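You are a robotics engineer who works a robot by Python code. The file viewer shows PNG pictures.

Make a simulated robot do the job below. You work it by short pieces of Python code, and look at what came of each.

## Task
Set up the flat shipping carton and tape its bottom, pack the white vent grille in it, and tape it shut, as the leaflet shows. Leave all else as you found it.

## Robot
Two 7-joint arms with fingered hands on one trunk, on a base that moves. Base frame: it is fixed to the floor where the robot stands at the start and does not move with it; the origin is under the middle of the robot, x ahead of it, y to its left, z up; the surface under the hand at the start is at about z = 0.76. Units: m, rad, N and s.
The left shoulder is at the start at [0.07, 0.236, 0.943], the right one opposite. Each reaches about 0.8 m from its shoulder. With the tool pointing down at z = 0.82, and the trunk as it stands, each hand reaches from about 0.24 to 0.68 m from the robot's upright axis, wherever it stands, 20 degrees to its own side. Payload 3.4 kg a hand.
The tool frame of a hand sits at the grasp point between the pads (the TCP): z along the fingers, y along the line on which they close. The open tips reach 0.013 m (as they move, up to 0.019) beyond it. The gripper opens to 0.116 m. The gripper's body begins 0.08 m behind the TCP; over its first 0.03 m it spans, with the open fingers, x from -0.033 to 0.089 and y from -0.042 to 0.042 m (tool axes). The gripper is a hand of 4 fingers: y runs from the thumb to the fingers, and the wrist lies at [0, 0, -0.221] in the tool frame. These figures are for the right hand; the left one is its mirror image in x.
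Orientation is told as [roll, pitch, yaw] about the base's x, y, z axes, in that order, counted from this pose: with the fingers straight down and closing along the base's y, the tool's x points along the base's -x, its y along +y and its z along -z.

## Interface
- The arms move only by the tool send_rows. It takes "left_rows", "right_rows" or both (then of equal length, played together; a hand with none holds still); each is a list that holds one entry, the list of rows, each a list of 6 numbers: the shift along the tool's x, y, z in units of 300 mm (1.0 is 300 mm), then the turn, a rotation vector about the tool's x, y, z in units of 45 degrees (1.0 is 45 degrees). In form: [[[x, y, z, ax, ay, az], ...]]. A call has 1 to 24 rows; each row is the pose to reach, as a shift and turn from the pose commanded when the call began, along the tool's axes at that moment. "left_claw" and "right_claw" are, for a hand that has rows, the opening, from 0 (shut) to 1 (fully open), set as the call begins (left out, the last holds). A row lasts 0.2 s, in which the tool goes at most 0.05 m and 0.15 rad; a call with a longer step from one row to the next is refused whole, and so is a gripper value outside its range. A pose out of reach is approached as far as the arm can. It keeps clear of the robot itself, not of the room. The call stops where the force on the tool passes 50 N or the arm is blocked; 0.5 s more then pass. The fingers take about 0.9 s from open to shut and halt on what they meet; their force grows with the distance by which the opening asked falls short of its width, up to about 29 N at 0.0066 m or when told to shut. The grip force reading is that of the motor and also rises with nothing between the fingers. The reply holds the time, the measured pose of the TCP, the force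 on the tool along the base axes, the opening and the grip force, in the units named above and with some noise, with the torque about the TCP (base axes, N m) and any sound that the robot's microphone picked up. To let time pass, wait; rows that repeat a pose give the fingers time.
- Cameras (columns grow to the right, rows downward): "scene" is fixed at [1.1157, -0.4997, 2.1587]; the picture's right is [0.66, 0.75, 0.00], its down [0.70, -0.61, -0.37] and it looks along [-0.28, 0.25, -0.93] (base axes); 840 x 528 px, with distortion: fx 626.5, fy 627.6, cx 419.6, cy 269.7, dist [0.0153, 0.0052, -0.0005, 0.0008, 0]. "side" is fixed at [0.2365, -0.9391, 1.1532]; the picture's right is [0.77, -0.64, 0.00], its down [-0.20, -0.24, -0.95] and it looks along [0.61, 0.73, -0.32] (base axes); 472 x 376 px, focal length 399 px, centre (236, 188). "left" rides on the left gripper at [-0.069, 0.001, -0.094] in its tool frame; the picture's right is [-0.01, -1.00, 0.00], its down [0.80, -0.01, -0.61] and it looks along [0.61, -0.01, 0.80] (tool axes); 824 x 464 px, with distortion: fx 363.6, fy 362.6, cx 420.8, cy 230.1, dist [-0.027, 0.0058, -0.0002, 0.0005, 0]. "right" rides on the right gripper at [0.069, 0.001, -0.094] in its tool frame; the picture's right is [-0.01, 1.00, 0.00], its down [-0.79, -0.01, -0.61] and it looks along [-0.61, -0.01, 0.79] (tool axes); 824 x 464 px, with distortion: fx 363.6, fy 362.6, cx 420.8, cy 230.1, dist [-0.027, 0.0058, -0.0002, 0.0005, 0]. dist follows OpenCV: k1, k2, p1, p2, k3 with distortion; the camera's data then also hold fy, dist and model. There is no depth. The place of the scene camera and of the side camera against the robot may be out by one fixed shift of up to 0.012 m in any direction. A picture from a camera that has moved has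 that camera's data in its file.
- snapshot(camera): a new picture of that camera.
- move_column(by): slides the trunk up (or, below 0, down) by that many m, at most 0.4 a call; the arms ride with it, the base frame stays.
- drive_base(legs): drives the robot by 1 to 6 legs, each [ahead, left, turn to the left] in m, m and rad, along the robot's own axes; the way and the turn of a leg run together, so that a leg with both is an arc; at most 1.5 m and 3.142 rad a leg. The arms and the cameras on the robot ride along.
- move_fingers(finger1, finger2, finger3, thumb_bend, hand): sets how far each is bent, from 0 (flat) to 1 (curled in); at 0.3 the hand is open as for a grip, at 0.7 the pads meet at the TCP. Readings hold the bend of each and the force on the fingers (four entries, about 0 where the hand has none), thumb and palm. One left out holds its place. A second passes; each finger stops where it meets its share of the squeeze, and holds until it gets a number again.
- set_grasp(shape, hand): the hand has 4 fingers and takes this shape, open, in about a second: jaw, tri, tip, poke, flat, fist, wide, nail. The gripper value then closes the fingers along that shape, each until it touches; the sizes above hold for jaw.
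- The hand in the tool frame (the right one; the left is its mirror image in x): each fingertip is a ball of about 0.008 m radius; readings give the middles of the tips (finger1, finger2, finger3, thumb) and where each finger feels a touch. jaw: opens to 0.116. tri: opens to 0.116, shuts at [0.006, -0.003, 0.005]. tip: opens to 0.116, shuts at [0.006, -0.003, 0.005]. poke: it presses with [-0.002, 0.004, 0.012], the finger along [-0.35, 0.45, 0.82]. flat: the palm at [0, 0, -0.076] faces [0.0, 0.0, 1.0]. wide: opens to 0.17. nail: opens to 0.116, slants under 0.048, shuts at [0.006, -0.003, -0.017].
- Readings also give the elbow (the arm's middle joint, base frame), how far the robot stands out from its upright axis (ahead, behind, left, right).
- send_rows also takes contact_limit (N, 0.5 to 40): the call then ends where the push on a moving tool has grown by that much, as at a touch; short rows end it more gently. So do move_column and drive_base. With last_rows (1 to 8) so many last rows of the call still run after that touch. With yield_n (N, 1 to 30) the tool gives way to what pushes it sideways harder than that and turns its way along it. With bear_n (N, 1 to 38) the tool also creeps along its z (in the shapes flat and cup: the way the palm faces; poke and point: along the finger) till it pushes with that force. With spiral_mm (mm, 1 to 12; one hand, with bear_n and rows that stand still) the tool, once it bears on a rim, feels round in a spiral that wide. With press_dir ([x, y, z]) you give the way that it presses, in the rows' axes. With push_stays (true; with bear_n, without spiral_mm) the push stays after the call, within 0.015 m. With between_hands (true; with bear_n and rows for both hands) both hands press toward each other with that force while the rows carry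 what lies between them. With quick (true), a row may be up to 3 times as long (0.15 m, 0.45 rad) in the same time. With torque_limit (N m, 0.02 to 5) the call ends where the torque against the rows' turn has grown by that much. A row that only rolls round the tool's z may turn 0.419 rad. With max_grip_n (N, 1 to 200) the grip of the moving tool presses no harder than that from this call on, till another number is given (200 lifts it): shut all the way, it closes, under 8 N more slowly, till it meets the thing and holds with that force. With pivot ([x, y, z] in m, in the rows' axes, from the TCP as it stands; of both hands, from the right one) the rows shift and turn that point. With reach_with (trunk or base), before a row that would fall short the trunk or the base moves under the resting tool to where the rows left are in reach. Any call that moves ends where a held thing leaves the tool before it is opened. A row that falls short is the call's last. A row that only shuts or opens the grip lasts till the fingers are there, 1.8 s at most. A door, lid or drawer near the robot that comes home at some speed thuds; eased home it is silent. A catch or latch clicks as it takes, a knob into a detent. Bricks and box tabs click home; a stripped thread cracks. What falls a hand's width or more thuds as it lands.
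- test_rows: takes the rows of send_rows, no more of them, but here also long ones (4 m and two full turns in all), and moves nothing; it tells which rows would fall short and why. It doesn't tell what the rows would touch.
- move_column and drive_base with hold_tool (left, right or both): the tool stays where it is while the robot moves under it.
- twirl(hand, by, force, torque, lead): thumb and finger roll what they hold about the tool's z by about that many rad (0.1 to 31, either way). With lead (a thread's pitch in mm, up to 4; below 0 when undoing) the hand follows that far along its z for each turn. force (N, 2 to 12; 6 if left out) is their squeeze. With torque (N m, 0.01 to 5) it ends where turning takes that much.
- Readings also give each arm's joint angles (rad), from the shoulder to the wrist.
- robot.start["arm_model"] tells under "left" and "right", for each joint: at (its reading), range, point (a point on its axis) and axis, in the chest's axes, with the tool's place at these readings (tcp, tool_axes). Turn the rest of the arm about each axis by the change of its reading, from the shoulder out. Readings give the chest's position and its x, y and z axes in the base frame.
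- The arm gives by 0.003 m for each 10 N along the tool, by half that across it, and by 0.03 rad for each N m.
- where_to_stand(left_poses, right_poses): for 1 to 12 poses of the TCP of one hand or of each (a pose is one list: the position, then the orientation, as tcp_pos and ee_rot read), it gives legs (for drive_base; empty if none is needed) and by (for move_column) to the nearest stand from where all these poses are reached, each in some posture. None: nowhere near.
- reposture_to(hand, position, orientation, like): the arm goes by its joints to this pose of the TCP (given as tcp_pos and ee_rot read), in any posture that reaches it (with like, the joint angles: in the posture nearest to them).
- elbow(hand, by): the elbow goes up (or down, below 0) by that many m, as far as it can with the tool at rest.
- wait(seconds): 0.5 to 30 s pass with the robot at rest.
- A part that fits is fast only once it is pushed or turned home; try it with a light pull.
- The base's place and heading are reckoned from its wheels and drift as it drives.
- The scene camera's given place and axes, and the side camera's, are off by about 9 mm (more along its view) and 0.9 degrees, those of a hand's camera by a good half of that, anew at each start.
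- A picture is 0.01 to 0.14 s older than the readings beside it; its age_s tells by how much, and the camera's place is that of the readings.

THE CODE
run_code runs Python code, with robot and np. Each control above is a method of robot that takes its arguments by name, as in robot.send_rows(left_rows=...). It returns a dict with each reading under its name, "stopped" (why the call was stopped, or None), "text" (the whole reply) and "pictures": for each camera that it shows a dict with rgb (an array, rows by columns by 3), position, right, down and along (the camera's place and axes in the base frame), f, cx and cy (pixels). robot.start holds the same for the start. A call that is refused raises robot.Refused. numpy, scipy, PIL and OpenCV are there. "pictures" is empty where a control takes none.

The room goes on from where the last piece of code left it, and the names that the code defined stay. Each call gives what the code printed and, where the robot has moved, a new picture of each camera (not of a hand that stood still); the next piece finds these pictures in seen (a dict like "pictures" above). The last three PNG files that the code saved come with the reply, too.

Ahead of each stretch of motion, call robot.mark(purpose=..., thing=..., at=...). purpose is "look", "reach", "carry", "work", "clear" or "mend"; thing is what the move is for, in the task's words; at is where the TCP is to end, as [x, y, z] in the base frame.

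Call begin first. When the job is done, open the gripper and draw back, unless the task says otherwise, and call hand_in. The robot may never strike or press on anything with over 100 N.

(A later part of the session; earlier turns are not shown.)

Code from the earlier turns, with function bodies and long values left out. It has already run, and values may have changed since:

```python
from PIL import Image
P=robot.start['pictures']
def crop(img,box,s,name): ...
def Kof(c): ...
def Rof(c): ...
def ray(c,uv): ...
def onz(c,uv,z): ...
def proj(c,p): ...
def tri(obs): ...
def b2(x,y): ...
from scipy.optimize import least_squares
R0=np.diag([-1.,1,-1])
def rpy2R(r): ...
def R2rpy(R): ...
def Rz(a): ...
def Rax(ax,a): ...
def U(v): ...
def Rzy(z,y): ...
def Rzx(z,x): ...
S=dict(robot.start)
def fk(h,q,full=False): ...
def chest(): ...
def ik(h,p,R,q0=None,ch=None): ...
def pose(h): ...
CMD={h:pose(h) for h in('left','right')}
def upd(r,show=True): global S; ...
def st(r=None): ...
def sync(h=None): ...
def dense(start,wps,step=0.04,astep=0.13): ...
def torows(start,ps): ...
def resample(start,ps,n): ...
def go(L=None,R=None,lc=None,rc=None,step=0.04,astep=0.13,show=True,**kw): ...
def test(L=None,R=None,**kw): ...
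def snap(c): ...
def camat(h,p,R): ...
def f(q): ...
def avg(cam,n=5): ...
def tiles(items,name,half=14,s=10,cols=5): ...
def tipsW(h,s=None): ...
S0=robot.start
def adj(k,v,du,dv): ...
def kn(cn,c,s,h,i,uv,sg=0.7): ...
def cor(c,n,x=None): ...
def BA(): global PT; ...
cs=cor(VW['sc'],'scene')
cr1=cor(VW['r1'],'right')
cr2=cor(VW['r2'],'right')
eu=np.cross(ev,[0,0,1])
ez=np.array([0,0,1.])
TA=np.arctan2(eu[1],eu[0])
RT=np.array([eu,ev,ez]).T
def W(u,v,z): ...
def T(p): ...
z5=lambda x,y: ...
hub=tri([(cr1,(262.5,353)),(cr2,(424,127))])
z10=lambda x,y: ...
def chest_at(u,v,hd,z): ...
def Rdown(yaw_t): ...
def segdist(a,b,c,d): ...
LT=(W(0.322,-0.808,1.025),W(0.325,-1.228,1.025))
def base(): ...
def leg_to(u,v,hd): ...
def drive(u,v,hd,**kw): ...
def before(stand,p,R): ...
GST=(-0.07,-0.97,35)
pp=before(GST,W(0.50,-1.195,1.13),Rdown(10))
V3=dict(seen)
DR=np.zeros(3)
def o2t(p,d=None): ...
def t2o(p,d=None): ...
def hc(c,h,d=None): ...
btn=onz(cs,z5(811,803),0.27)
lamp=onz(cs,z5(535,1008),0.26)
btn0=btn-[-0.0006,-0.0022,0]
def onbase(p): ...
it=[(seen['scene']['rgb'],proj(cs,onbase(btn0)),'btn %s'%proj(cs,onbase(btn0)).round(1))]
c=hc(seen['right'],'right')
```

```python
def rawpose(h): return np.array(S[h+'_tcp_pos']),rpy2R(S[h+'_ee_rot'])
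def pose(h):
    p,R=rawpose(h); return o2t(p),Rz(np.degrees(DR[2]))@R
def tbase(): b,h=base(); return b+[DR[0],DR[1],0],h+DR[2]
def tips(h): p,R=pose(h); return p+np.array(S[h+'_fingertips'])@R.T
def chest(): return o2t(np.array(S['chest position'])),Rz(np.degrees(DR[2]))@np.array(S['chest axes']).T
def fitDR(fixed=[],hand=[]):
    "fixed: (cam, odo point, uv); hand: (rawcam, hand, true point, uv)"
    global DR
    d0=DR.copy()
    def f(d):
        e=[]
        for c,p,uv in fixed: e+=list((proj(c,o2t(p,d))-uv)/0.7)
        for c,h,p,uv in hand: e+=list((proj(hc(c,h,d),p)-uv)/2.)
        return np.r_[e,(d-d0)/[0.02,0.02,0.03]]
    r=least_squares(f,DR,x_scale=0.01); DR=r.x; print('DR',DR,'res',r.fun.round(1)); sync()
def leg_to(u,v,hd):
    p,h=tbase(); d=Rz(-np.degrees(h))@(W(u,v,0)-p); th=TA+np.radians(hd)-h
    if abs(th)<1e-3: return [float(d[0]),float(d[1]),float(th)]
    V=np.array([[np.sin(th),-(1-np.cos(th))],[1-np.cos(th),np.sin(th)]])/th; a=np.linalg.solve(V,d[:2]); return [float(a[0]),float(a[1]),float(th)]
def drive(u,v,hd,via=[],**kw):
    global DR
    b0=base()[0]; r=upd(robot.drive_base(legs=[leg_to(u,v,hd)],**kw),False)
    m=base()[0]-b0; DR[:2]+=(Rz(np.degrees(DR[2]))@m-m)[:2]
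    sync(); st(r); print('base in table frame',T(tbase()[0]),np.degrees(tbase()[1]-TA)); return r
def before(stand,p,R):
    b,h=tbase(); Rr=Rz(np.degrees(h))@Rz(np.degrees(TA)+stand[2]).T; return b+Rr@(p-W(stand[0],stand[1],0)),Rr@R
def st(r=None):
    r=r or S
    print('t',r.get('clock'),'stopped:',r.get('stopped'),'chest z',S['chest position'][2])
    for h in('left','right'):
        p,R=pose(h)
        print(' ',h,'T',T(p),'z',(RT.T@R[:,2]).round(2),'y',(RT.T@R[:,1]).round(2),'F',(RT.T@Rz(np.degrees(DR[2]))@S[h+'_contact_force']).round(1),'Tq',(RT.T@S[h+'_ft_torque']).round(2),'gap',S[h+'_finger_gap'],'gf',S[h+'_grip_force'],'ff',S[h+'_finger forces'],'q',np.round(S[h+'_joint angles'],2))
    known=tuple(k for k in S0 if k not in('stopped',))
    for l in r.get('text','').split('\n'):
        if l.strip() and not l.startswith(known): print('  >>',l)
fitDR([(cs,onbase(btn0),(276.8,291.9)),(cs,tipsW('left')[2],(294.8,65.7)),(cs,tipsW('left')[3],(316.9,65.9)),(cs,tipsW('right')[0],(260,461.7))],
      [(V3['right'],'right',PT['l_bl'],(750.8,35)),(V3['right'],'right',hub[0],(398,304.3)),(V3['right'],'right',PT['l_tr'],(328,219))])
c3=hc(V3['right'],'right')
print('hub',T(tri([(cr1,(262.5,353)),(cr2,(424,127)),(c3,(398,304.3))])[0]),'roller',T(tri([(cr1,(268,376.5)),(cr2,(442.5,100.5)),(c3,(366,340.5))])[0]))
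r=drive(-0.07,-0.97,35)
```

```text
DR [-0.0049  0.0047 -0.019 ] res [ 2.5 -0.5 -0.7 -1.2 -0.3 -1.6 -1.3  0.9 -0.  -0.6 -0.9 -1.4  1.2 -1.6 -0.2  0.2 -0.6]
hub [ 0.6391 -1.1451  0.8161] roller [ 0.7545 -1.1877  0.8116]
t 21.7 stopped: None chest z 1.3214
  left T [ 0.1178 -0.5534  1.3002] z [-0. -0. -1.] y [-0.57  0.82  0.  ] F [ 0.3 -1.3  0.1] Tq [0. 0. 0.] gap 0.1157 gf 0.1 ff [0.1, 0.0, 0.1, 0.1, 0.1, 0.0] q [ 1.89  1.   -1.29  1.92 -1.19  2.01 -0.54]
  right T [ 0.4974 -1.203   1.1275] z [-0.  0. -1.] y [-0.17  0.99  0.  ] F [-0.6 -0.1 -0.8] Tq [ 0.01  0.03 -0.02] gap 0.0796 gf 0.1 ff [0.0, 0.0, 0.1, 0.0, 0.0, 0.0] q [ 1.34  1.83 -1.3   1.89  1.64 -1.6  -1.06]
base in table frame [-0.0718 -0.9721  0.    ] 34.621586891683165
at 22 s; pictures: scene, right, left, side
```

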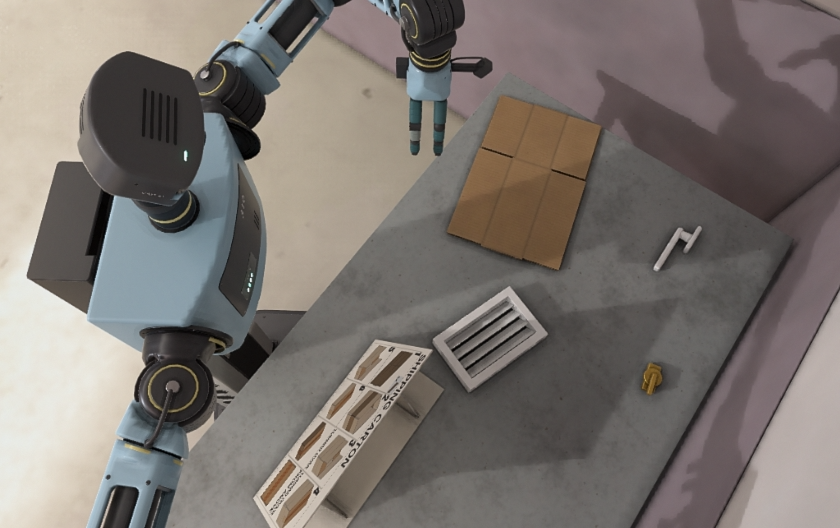

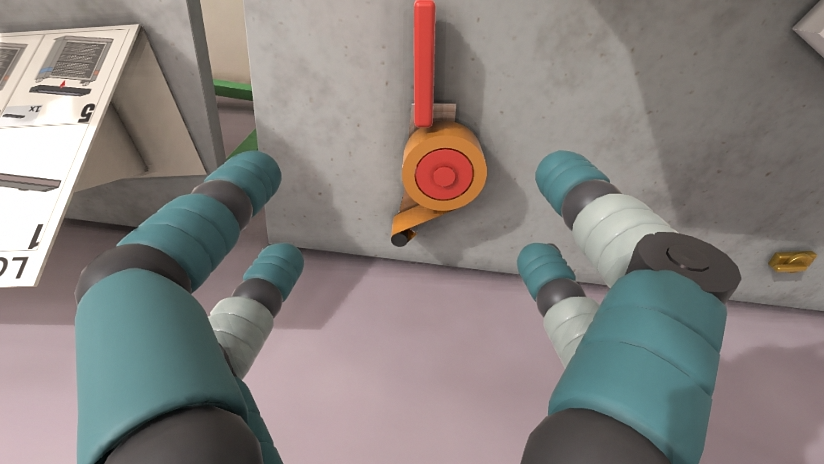

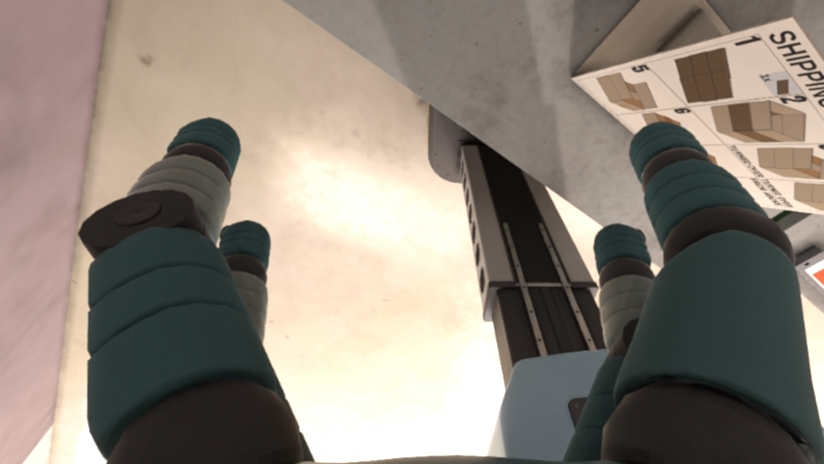

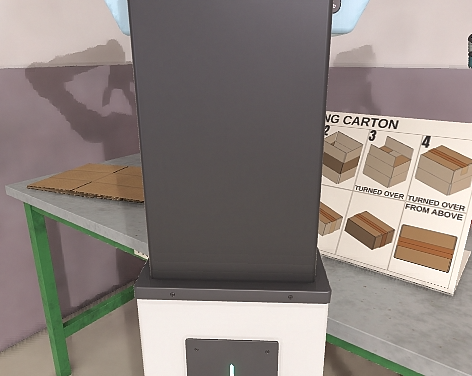

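```python
V4=dict(seen); c4=hc(avg('right'),'right')
crop(c4['rgb'],(370,0,510,260),6,'a.png')
h3=tri([(cr2,(424,127)),(c3,(398,304.3)),(c4,(443.5,176))]); r3=tri([(cr2,(442.5,100.5)),(c3,(366,340.5)),(c4,(399.3,240))])
print(T(h3[0]),h3[1],T(r3[0]),r3[1])
t=tri([(c3,(381,272)),(c4,(424,125.5))]); print('handle front top',T(t[0]),t[1])
t=tri([(c3,(407.5,249)),(c4,(456,103.5))]); print('plate corner',T(t[0]),t[1])
for v in[(414,2),(434.5,2),(415.5,124),(432.5,124)]: print(T(onz(c4,v,0.803)))
for v in[(401.5,174),(486.5,174)]: print(T(onz(c4,v,0.81)))
print(T(onz(c4,(793,28.5),0.7628)),T(PT['l_base']), T(onz(c4,(270,245),0.76)),T(onz(c4,(245,0),0.76)))
```

```text
[ 0.6375 -1.1451  0.8193] [0.0017, 0.0012, 0.0005] [ 0.7535 -1.1867  0.814 ] [0.0023, 0.0023, 0.0009]
handle front top [ 0.5815 -1.1808  0.808 ] [0.0009, 0.0009]
plate corner [ 0.5628 -1.1426  0.7648] [0.0007, 0.0007]
[ 0.4599 -1.2113  0.803 ]
[ 0.4565 -1.1913  0.803 ]
[ 0.5833 -1.1898  0.803 ]
[ 0.58   -1.1698  0.803 ]
[ 0.649  -1.1973  0.81  ]
[ 0.6308 -1.0899  0.81  ]
[ 0.4128 -0.7809  0.7628] [ 0.3637 -0.8077  0.7628] [ 0.844  -1.3933  0.76  ] [ 0.4914 -1.3939  0.76  ]
at 22 s; pictures: a.png
```

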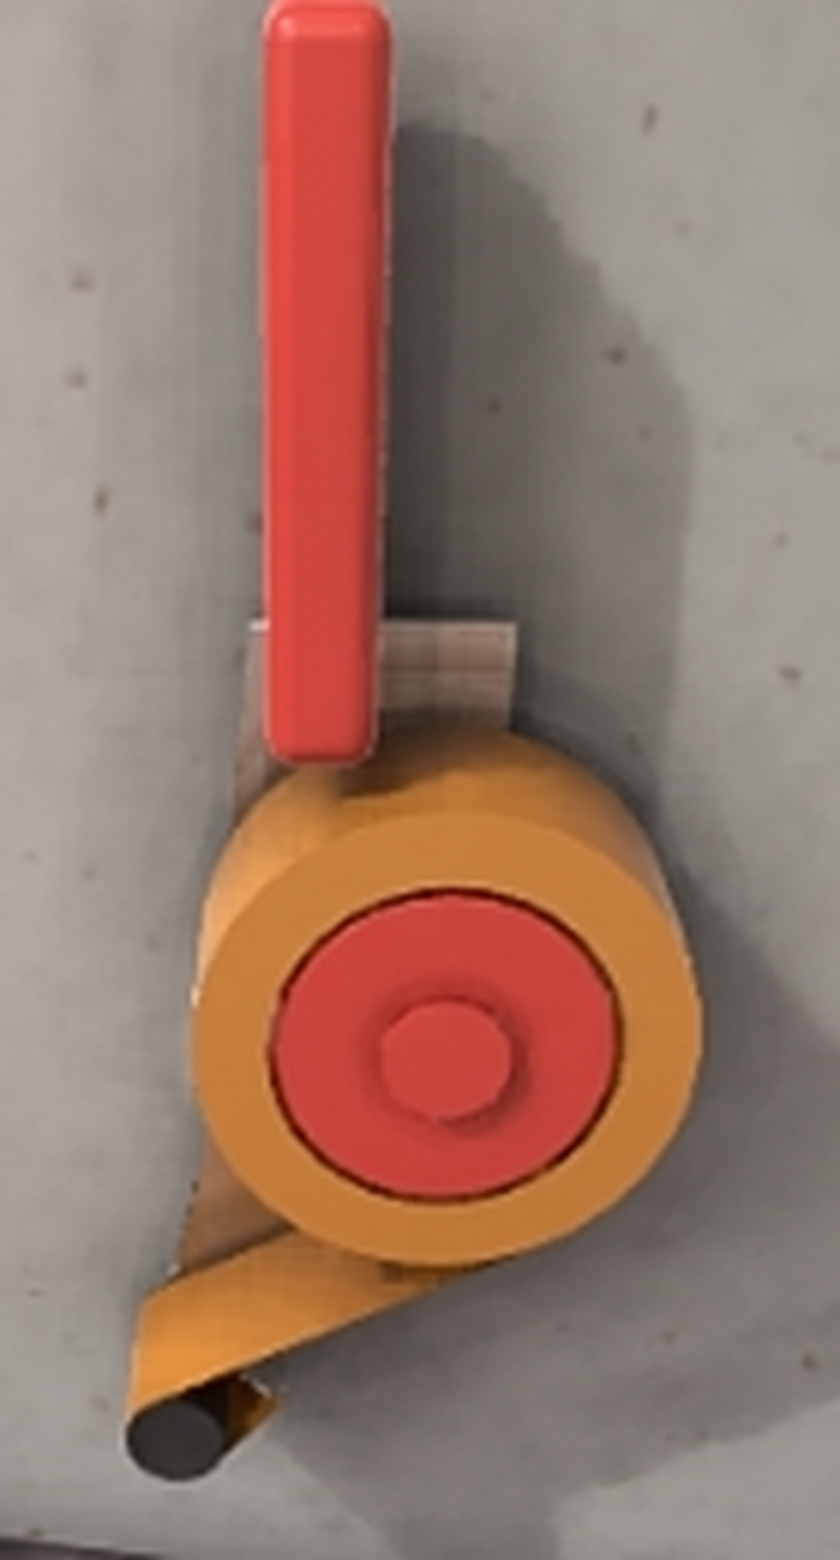

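```python
hd=U([0.582-0.458,-1.180+1.2013,0]); gp=np.array([0.582,-1.180,0])-hd*0.040
GUN_HOME=(W(gp[0],gp[1],0.790),Rdown(9.8)); print(gp)
robot.mark(purpose='reach',thing='tape gun',at=list(GUN_HOME[0]))
t=test(R=[(GUN_HOME[0]+[0,0,0.15],GUN_HOME[1]),GUN_HOME])
r=go(R=[(GUN_HOME[0]+[0,0,0.15],GUN_HOME[1]),(GUN_HOME[0]+[0,0,0.04],GUN_HOME[1]),(GUN_HOME[0],GUN_HOME[1],3)],rc=0.45)
print(T(o2t(S['right_elbow'])))
```

```text
[ 0.5426 -1.1868  0.    ]
every row is in reach
right fingertips at the last pose, as now bent (base frame): [[1.197, -0.564, 0.786], [1.232, -0.549, 0.786], [1.27, -0.638, 0.786], [1.235, -0.653, 0.785]]
t 24.9 stopped: None chest z 1.321
  left T [ 0.118  -0.5535  1.3002] z [-0. -0. -1.] y [-0.57  0.82  0.  ] F [-0.8  0.4 -0.8] Tq [-0.03 -0.01  0.  ] gap 0.1157 gf 0.0 ff [0.1, 0.0, 0.0, 0.0, 0.1, 0.0] q [ 1.89  1.01 -1.29  1.92 -1.19  2.01 -0.54]
  right T [ 0.5428 -1.1884  0.789 ] z [-0.  0. -1.] y [-0.17  0.99  0.  ] F [ 0.3  0.8 -0.4] Tq [ 0.02 -0.01 -0.02] gap 0.0523 gf 0.0 ff [0.0, 0.0, 0.0, 0.0, 0.0, 0.1] q [ 0.85  1.15 -1.67  1.07  1.7  -0.76 -1.25]
  >> right joints allow a turn about the tool's z of: [4.189, -1.745]
[ 0.3391 -1.2618  1.2305]
at 25 s; pictures: scene, right, side
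```

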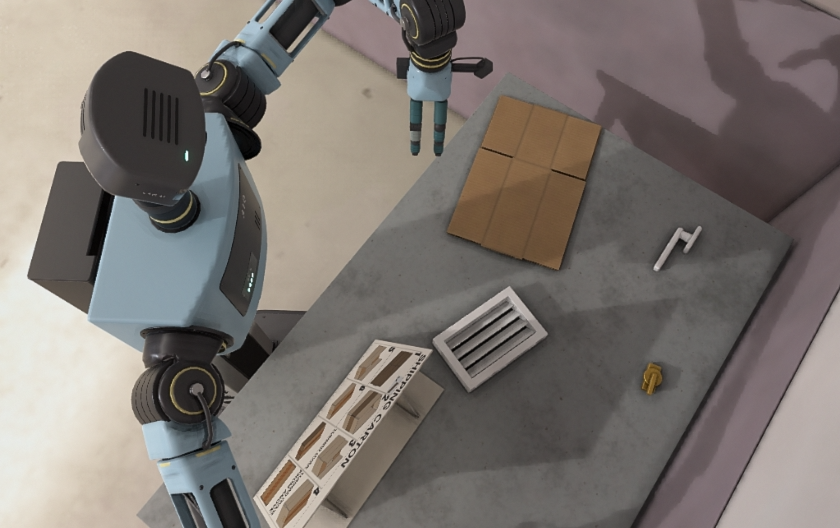

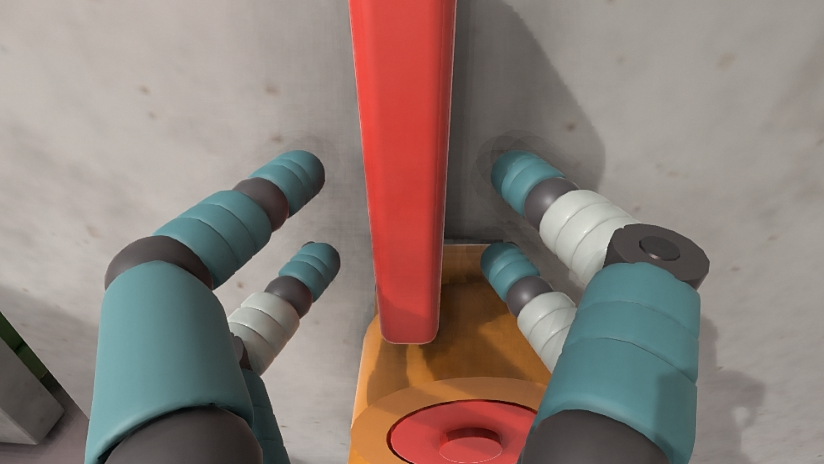

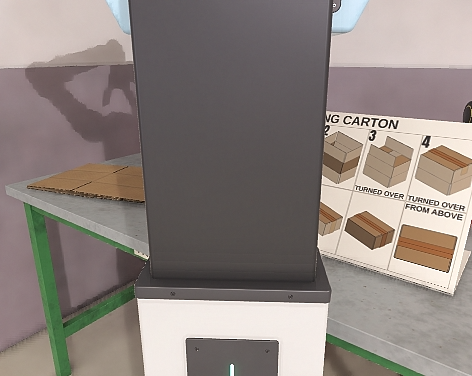

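```python
V5=dict(seen); c5=hc(seen['right'],'right')
t=tri([(c3,(381,272)),(c4,(424,125.5)),(c5,(409.5,344))]); print('handle front top',T(t[0]),t[1])
t=tri([(c3,(398,304.3)),(c4,(443.5,176)),(c5,(470.5,448))]); print('hub',T(t[0]),t[1])
r=go(R=[(*GUN_HOME,3)],rc=0.0)
V6=snap('right'); print(S['right_fingertips'],S['right_bend'])
robot.mark(purpose='carry',thing='tape gun',at=list(W(0.09,-0.72,0.79)))
r=go(R=[(GUN_HOME[0]+[0,0,0.012],GUN_HOME[1],2),(GUN_HOME[0]+[0,0,0.06],GUN_HOME[1],3)])
Image.fromarray(V6['rgb']).save('a.png')
```

```text
handle front top [ 0.5826 -1.1807  0.8059] [0.0011, 0.001, 0.0005]
hub [ 0.6399 -1.1448  0.817 ] [0.0014, 0.0006, 0.0009]
t 27.2 stopped: None chest z 1.321
  left T [ 0.1181 -0.5536  1.3002] z [-0. -0. -1.] y [-0.57  0.82  0.  ] F [-0.7  0.2 -0.5] Tq [-0.04 -0.03 -0.01] gap 0.1157 gf 0.0 ff [0.0, 0.1, 0.0, 0.0, 0.1, 0.1] q [ 1.89  1.01 -1.29  1.92 -1.19  2.01 -0.54]
  right T [ 0.5421 -1.1865  0.7892] z [-0.  0. -1.] y [-0.17  0.99  0.  ] F [0.4 0.4 0.6] Tq [0.01 0.02 0.01] gap 0.0183 gf 28.8 ff [26.4, 26.4, 25.7, 0.1, 27.1, 0.1] q [ 0.85  1.15 -1.67  1.07  1.7  -0.76 -1.25]
  >> left_mean force: [0.09, -0.1, 0.07]
  >> right_mean force: [-0.01, -0.15, 0.11]
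  >> right_touch: [[0.0187, 0.0121, 0.0046], [-0.0178, 0.0106, 0.0035], [-0.0189, -0.0106, 0.0038], [0.0195, -0.0102, 0.004]]
  >> right joints allow a turn about the tool's z of: [4.189, -1.745]
[[0.0188, 0.0159, 0.004], [-0.0191, 0.0159, 0.0043], [-0.0189, -0.0148, 0.0042], [0.0192, -0.0143, 0.0042]] [0.64, 0.65, 0.65, 0.64]
t 28.8 stopped: None chest z 1.3211
  left T [ 0.1185 -0.5543  1.2999] z [-0. -0. -1.] y [-0.57  0.82  0.  ] F [ 0.5  0.6 -0.1] Tq [ 0.    0.01 -0.02] gap 0.1157 gf 0.1 ff [0.1, 0.1, 0.0, 0.1, 0.0, 0.0] q [ 1.89  1.01 -1.29  1.92 -1.19  2.01 -0.54]
  right T [ 0.5431 -1.1877  0.8506] z [-0.01 -0.01 -1.  ] y [-0.17  0.99 -0.  ] F [-0.6  1.  -4.5] Tq [-0.15  0.32 -0.01] gap 0.0182 gf 29.6 ff [28.7, 25.9, 25.1, 0.0, 29.5, 0.0] q [ 0.95  1.32 -1.63  1.3   1.6  -0.9  -1.16]
  >> right_touch: [[0.0191, 0.0127, 0.0042], [-0.0181, 0.0113, 0.0045], [-0.0189, -0.0106, 0.0041], [0.0192, -0.0101, 0.0039]]
  >> right joints allow a turn about the tool's z of: [4.014, -1.745]
at 29 s; pictures: scene, right, side, a.png
```

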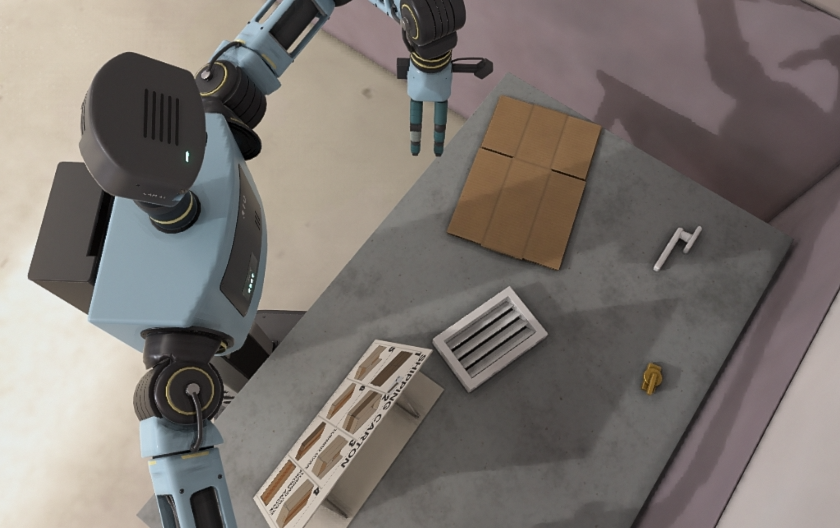

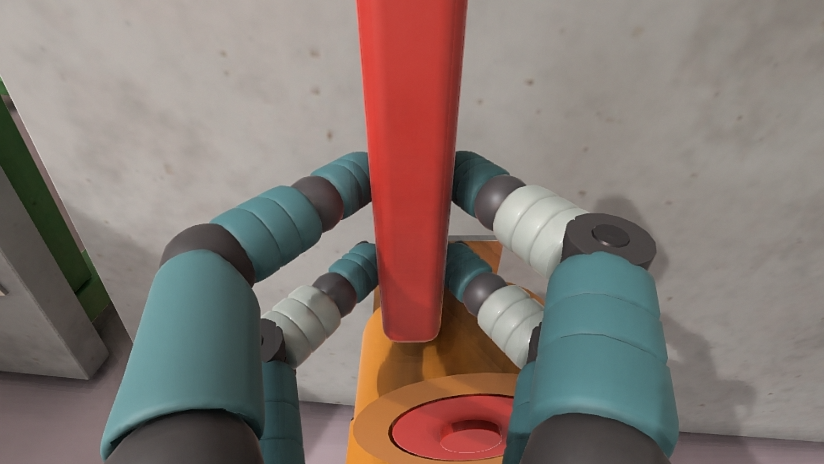

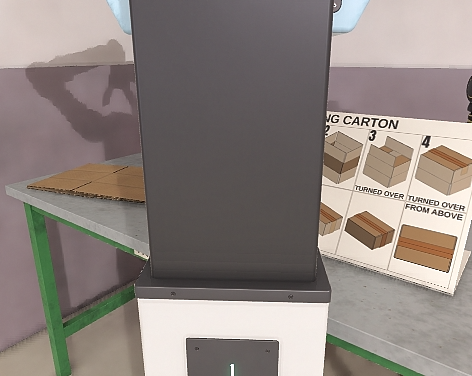

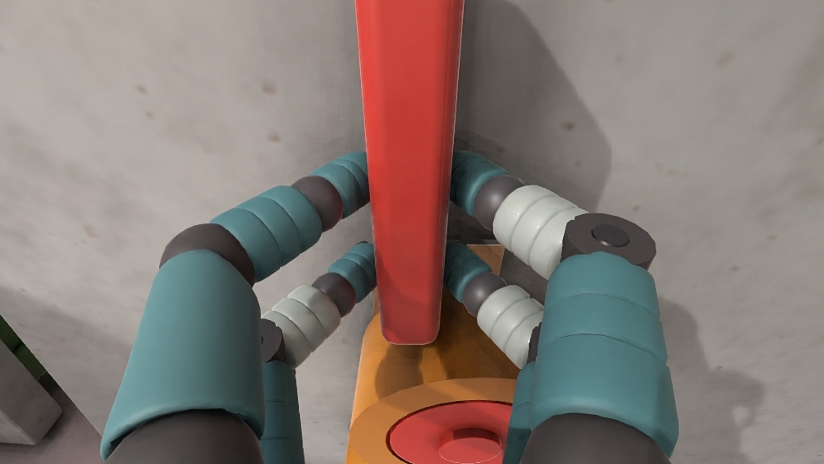

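```python
r=go(R=[(W(0.53,-1.19,1.05),Rdown(9.8)),(W(0.48,-1.19,1.15),Rdown(5))])
r=drive(-0.27,-0.47,14)
```

```text
t 30.2 stopped: stopped in row 6 (right hand): the held thing left the tool; the commanded pose is now the measured one chest z 1.3215
  left T [ 0.1177 -0.5553  1.2999] z [-0. -0. -1.] y [-0.57  0.82  0.  ] F [ 1.3 -0.6  0.4] Tq [-0.03  0.01  0.02] gap 0.1157 gf 0.0 ff [0.0, 0.1, 0.0, 0.1, 0.0, 0.0] q [ 1.89  1.01 -1.29  1.92 -1.19  2.01 -0.54]
  right T [ 0.5361 -1.1882  0.9728] z [ 0.  0. -1.] y [-0.17  0.99  0.  ] F [ 1.1 -0.8 -1.5] Tq [-0.03  0.03 -0.01] gap 0.0017 gf 0.0 ff [0.0, 0.0, 0.0, 0.0, 0.0, 0.1] q [ 1.06  1.58 -1.46  1.63  1.55 -1.17 -1.08]
  >> right joints allow a turn about the tool's z of: [4.014, -1.92]
  >> heard: thud
  >> stopped in row 6 (right hand): the held thing left the tool; the commanded pose is now the measured one
t 46.6 stopped: None chest z 1.3217
  left T [ 0.0488 -0.1449  1.301 ] z [-0. -0. -1.] y [-0.25  0.97 -0.  ] F [ 0.4  0.4 -0.4] Tq [-0.04  0.01  0.  ] gap 0.1157 gf 0.0 ff [0.1, 0.0, 0.1, 0.0, 0.0, 0.1] q [ 1.89  1.01 -1.29  1.92 -1.19  2.01 -0.54]
  right T [ 0.2249 -0.8846  0.9741] z [ 0.01  0.   -1.  ] y [0.18 0.98 0.  ] F [-0.2 -0.6 -0.8] Tq [-0.01  0.    0.  ] gap 0.0 gf 29.1 ff [0.0, 0.1, 0.0, 0.0, 0.2, 0.1] q [ 1.06  1.59 -1.46  1.64  1.55 -1.17 -1.08]
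  >> right_touch: [-, -, -, [0.028, -0.0358, -0.0527]]
base in table frame [-0.2715 -0.4704  0.    ] 14.396176723565103
at 47 s; pictures: scene, right, left, side
```

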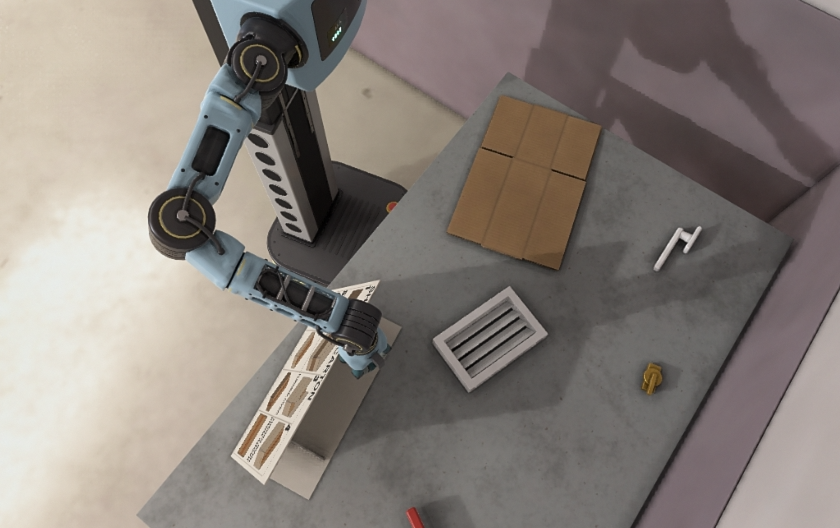

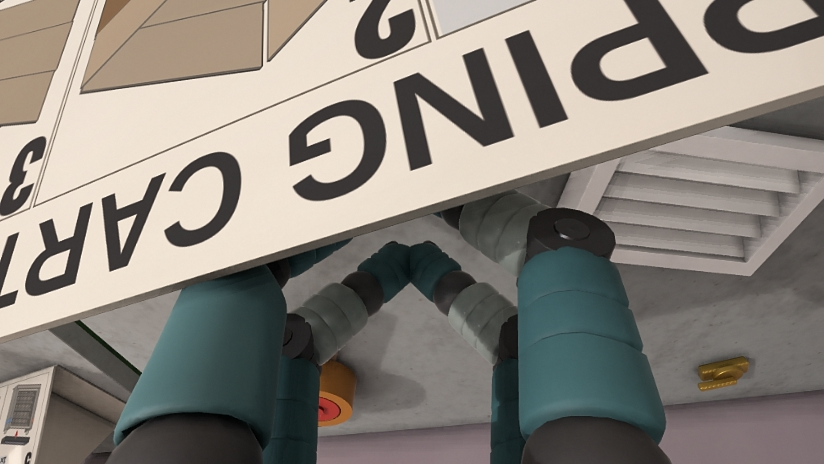

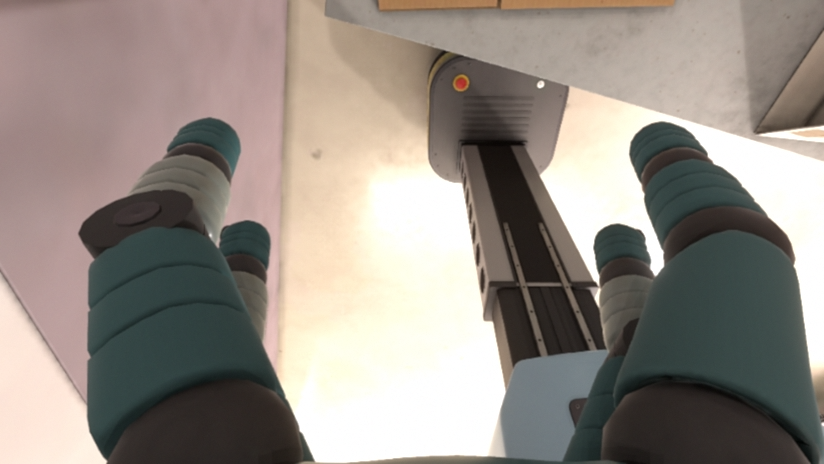

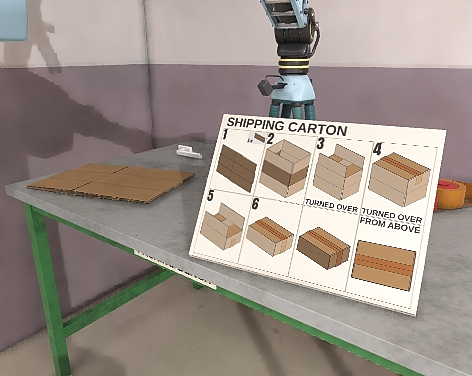

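```python
class Halt(Exception): pass
_go=go
def go(*a,ok=False,**k):
    r=_go(*a,**k)
    if r['stopped'] and not ok: raise Halt(r['stopped'])
    return r
def fix(n=3): 
    a=avg('scene',n);b=avg('side',n)
    for c,k in((a,'scene'),(b,'side')): c.update({x:P[k][x] for x in('position','right','down','along')})
    return cor(a,'scene'),cor(b,'side')
cs,cd=fix()
crop(cs['rgb'],(215,260,455,528),5,'a.png'); crop(cd['rgb'],(170,60,472,330),4.5,'b.png')
for k,a,b in[('tl',(379.5,280.5),(223.5,114)),('bl',(327,291),(188.5,253.5)),('br',(231.5,457),(416,316)),('tr',(263.5,483.5),(446.5,130))]:
    t=tri([(cs,a),(cd,b)]); print(k,T(t[0]),t[1])
print('base corners',T(onz(cs,(401.5,326.5),0.763)),T(onz(cs,(307.5,498.5),0.763)))
print('gun handle end',T(onz(cs,(410.5,509),0.805)))
```

```text
tl [ 0.159  -0.7574  1.0245] [0.001, 0.001]
bl [ 0.0086 -0.7846  0.7686] [0.0011, 0.0011]
br [ 0.0818 -1.1959  0.7618] [0.0, 0.0]
tr [ 0.2265 -1.1704  1.0256] [0.0008, 0.0008]
base corners [ 0.201 -0.749  0.763] [ 0.2664 -1.1636  0.763 ]
gun handle end [ 0.4525 -1.0525  0.805 ]
at 47 s; pictures: a.png, b.png
```

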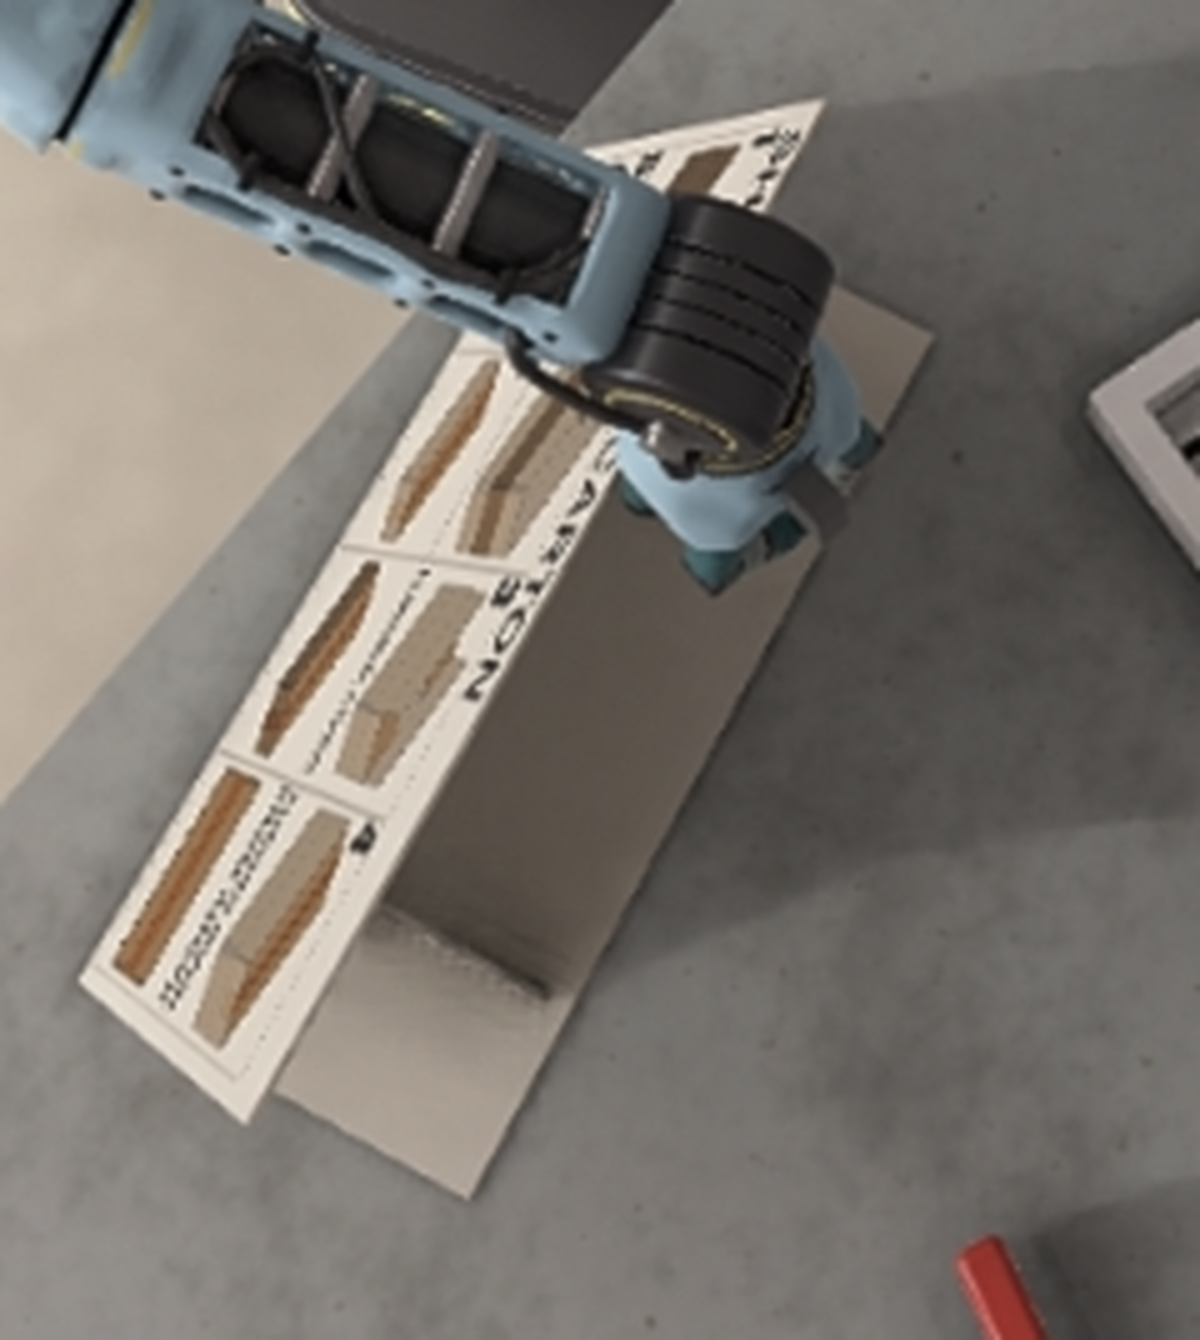

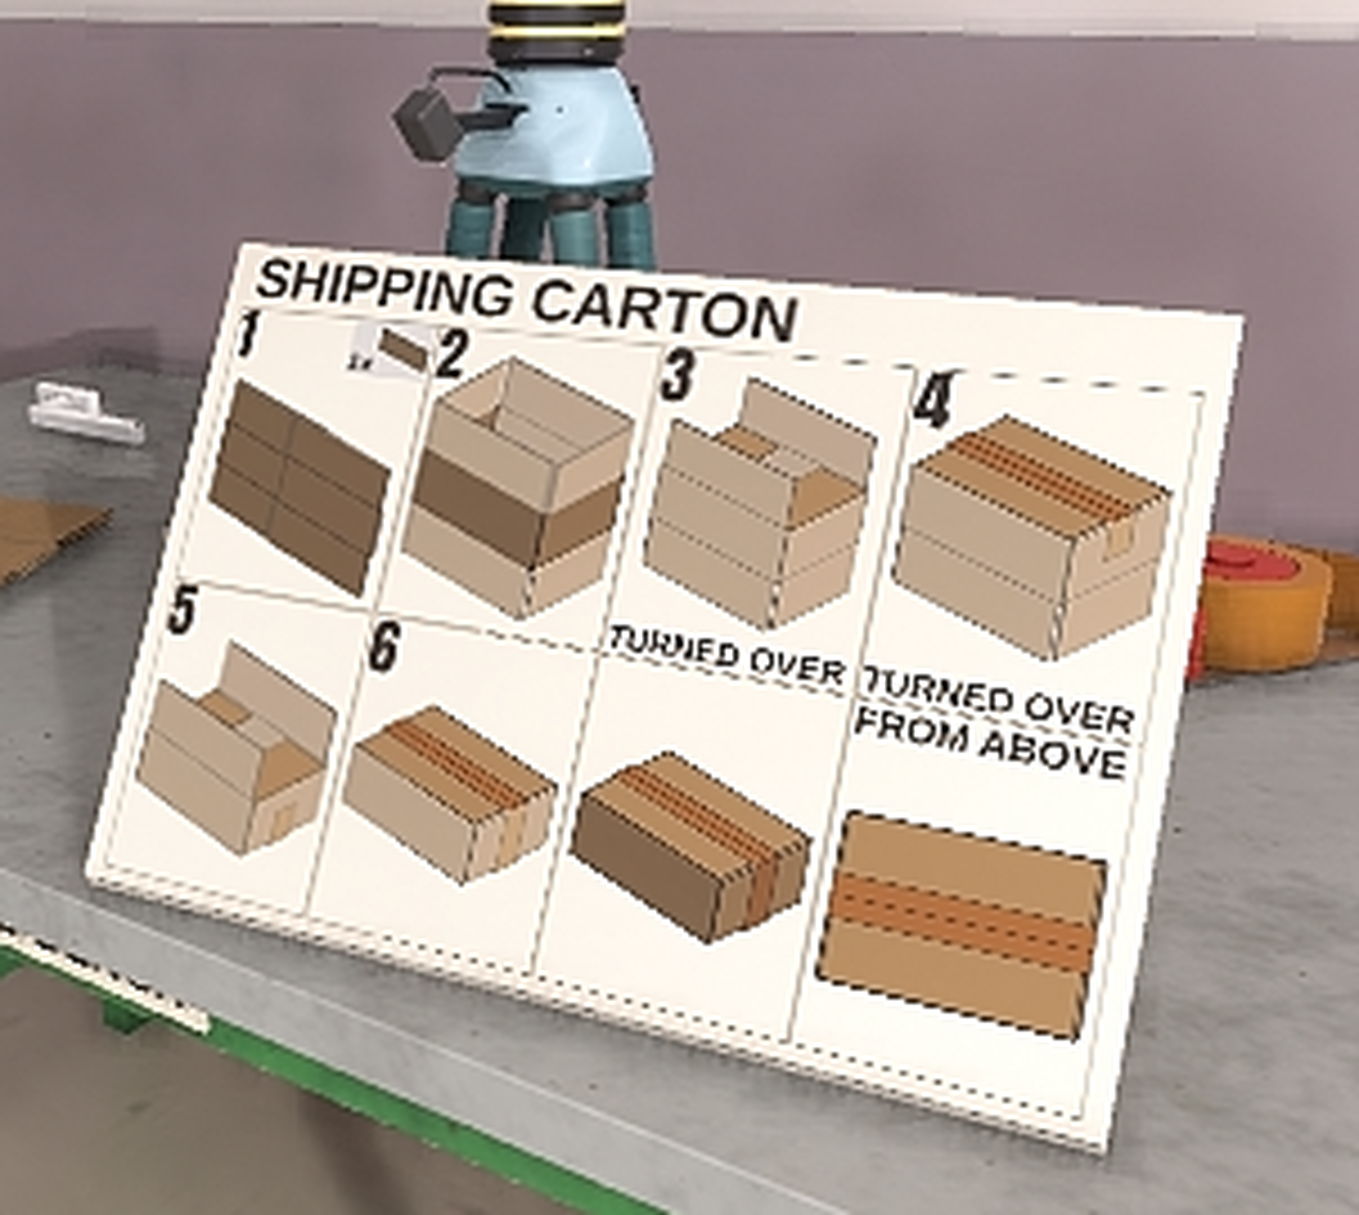

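```python
def lf(c,ang,a,b): return np.array(c)+Rz(ang)[:2,:2]@[a,b]
s0=lf((0.0438,-0.9883),9.3,-0.035,0.05); s1=lf((0.0438,-0.9883),9.3,-0.013,0.05); s2=lf((0.172,-1.0196),0.45,-0.013,0.05)
print(s0,s1,s2)
robot.mark(purpose='mend',thing='leaflet',at=list(W(*s2,0.795)))
p,R=CMD['right']
wp=[(p+eu*0.012+ez*0.03,R),(p+eu*0.012+ez*0.095,R),(W(0.13,-0.92,1.08),Rdown(0)),(W(0.03,-0.94,0.95),Rdown(9.3)),(W(*s0,0.82),Rdown(9.3)),(W(*s0,0.795),Rdown(9.3))]
t=test(R=wp+[(W(*s2,0.795),Rdown(0.45))])
r=go(R=wp[:2]); r=go(R=wp[2:],rc=1.0)
```

```text
[ 0.0012 -0.9446] [ 0.0229 -0.9411] [ 0.1586 -0.9697]
every row is in reach
right fingertips at the last pose, as now bent (base frame): [[0.789, -0.479, 0.789], [0.825, -0.47, 0.789], [0.828, -0.48, 0.789], [0.791, -0.488, 0.79]]
t 47.7 stopped: None chest z 1.3212
  left T [ 0.0503 -0.1467  1.2989] z [-0. -0. -1.] y [-0.25  0.97  0.  ] F [ 0.1 -0.5  0.1] Tq [ 0.   -0.04  0.01] gap 0.1157 gf 0.0 ff [0.0, 0.1, 0.1, 0.1, 0.0, 0.0] q [ 1.89  1.01 -1.29  1.92 -1.19  2.01 -0.54]
  right T [ 0.2352 -0.8853  1.0671] z [ 0.01  0.   -1.  ] y [0.18 0.98 0.  ] F [ 0.2  0.3 -1. ] Tq [ 0.04 -0.02 -0.02] gap 0.0 gf 28.9 ff [0.1, 0.0, 0.0, 0.1, 0.0, 0.1] q [ 1.17  1.64 -1.29  1.68  1.58 -1.44 -1.09]
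  >> right joints allow a turn about the tool's z of: [4.014, -1.92]
t 50.9 stopped: None chest z 1.3251
  left T [ 0.05  -0.147  1.299] z [-0. -0. -1.] y [-0.25  0.97  0.  ] F [0.1 0.5 0.6] Tq [-0.02 -0.02  0.03] gap 0.1157 gf 0.1 ff [0.0, 0.0, 0.0, 0.0, 0.1, 0.0] q [ 1.88  1.01 -1.29  1.93 -1.2   2.   -0.54]
  right T [ 0.0008 -0.9453  0.7929] z [ 0.  0. -1.] y [-0.16  0.99  0.  ] F [ 0.7  0.3 -0.3] Tq [-0.   -0.02  0.01] gap 0.1161 gf 0.0 ff [0.0, 0.0, 0.1, 0.0, 0.0, 0.0] q [ 1.01  1.64 -2.31  1.66  1.4  -0.28 -1.35]
  >> right joints allow a turn about the tool's z of: [4.363, -1.571]
at 51 s; pictures: scene, right, side
```

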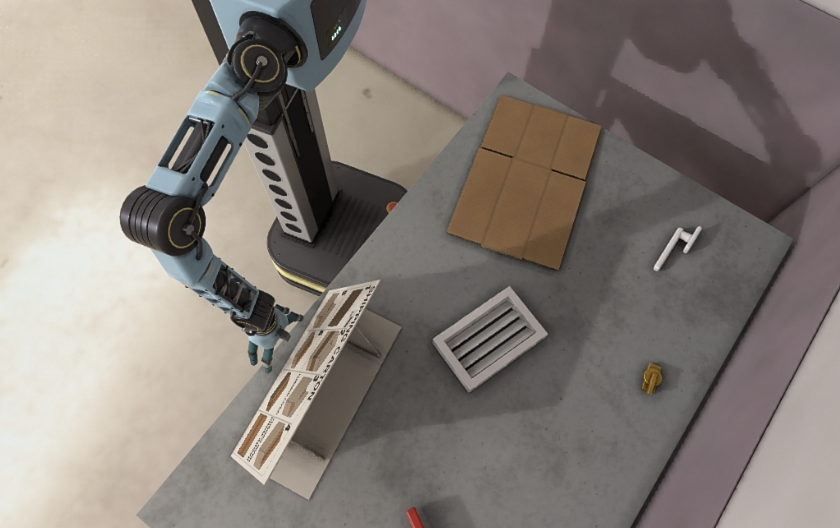

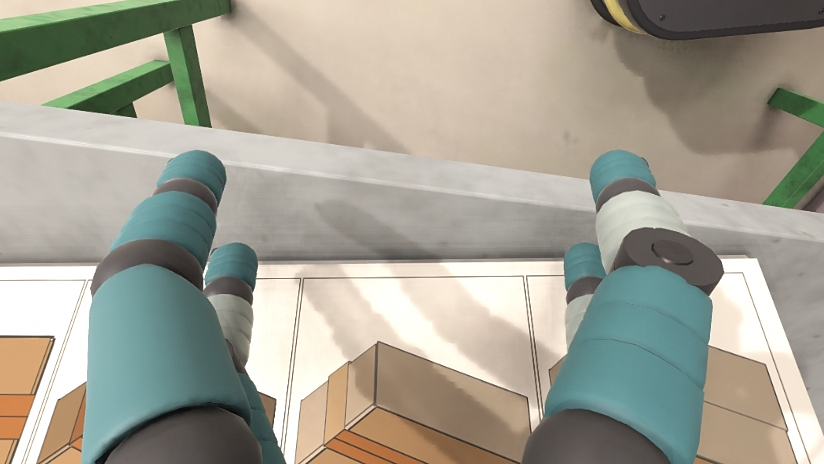

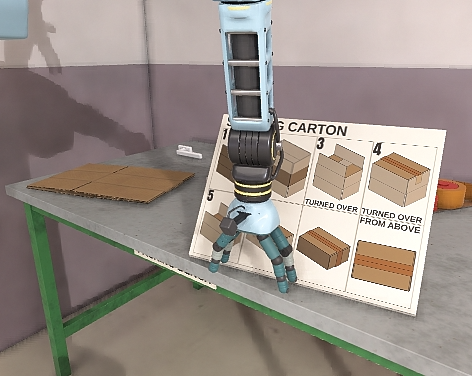

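```python
r=go(R=[(W(*s1,0.795),Rdown(9.3),3),(W(*s2,0.795),Rdown(0.45),16)])
cs,cd=fix()
it=[(c['rgb'],proj(c,PT[k]),k) for c in(cs,cd) for k in('l_tl','l_bl','l_br','l_base')]
tiles(it,'a.png',half=20,s=7,cols=4)
```

```text
t 55.4 stopped: None chest z 1.3251
  left T [ 0.0499 -0.1467  1.299 ] z [-0. -0. -1.] y [-0.25  0.97  0.  ] F [-0.1 -1.   0. ] Tq [0.02 0.02 0.  ] gap 0.1157 gf 0.0 ff [0.0, 0.1, 0.1, 0.0, 0.0, 0.0] q [ 1.88  1.01 -1.29  1.93 -1.19  2.   -0.54]
  right T [ 0.1572 -0.9706  0.7929] z [-0.  0. -1.] y [-0.01  1.    0.  ] F [-1.5 -0.1  0.7] Tq [-0.05 -0.02 -0.02] gap 0.1161 gf 0.1 ff [0.0, 0.6, 0.7, 0.0, 0.0, 0.0] q [ 1.    1.31 -2.08  1.12  2.07 -0.57 -1.77]
  >> right_touch: [-, [-0.0248, 0.0664, 0.0085], [-0.0251, -0.0664, 0.0079], -]
  >> right joints allow a turn about the tool's z of: [4.887, -1.222]
at 55 s; pictures: scene, right, side, a.png
```

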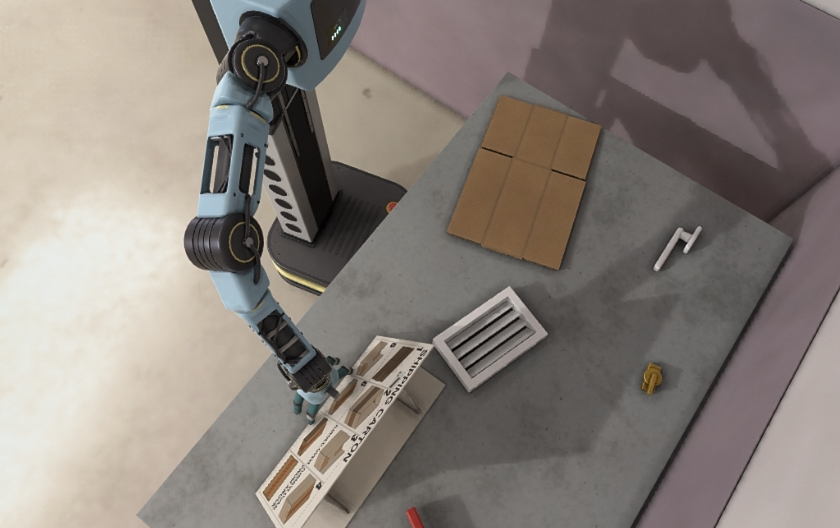

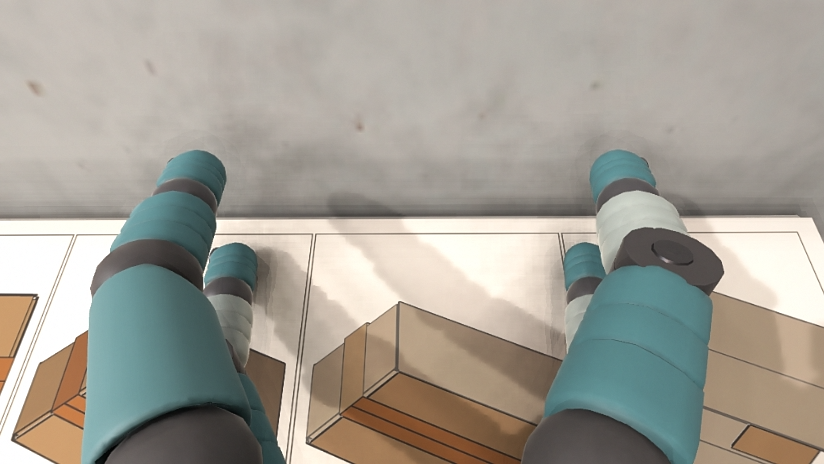

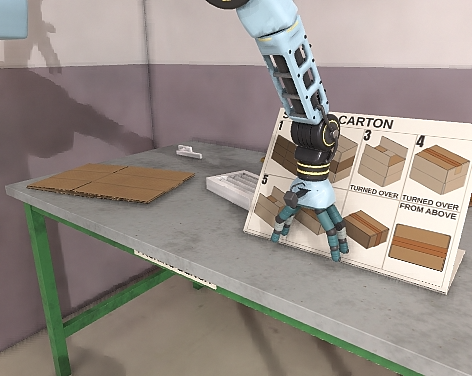

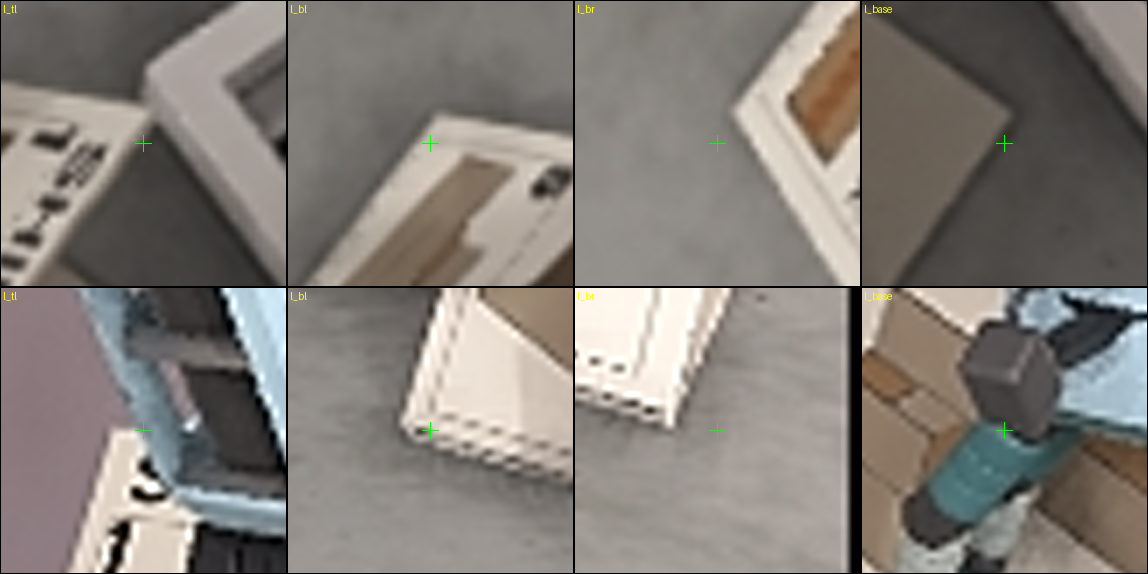

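```python
def tiptiles(name='a.png',extra=[]):
    it=[]
    for nm,c in(('sc',cs),('sd',cd)):
        for h in('left','right'):
            for i,t in enumerate(tips(h)):
                uv=proj(c,t)
                if 0<uv[0]<c['rgb'].shape[1] and 0<uv[1]<c['rgb'].shape[0]: it.append((c['rgb'],uv,f'{nm} {h}{i} {uv.round(1)}'))
    tiles(it+extra,name,half=14,s=10,cols=4)
cLraw=avg('left'); cL=hc(cLraw,'left')
ex=[(cL['rgb'],proj(cL,PT['t_nl']),'t_nl %s'%proj(cL,PT['t_nl']).round(1)),(cs['rgb'],proj(cs,o2t(onbase(btn0))),'btn %s'%proj(cs,o2t(onbase(btn0))).round(1))]
tiptiles(extra=ex)
```

```text
at 55 s; pictures: a.png
```

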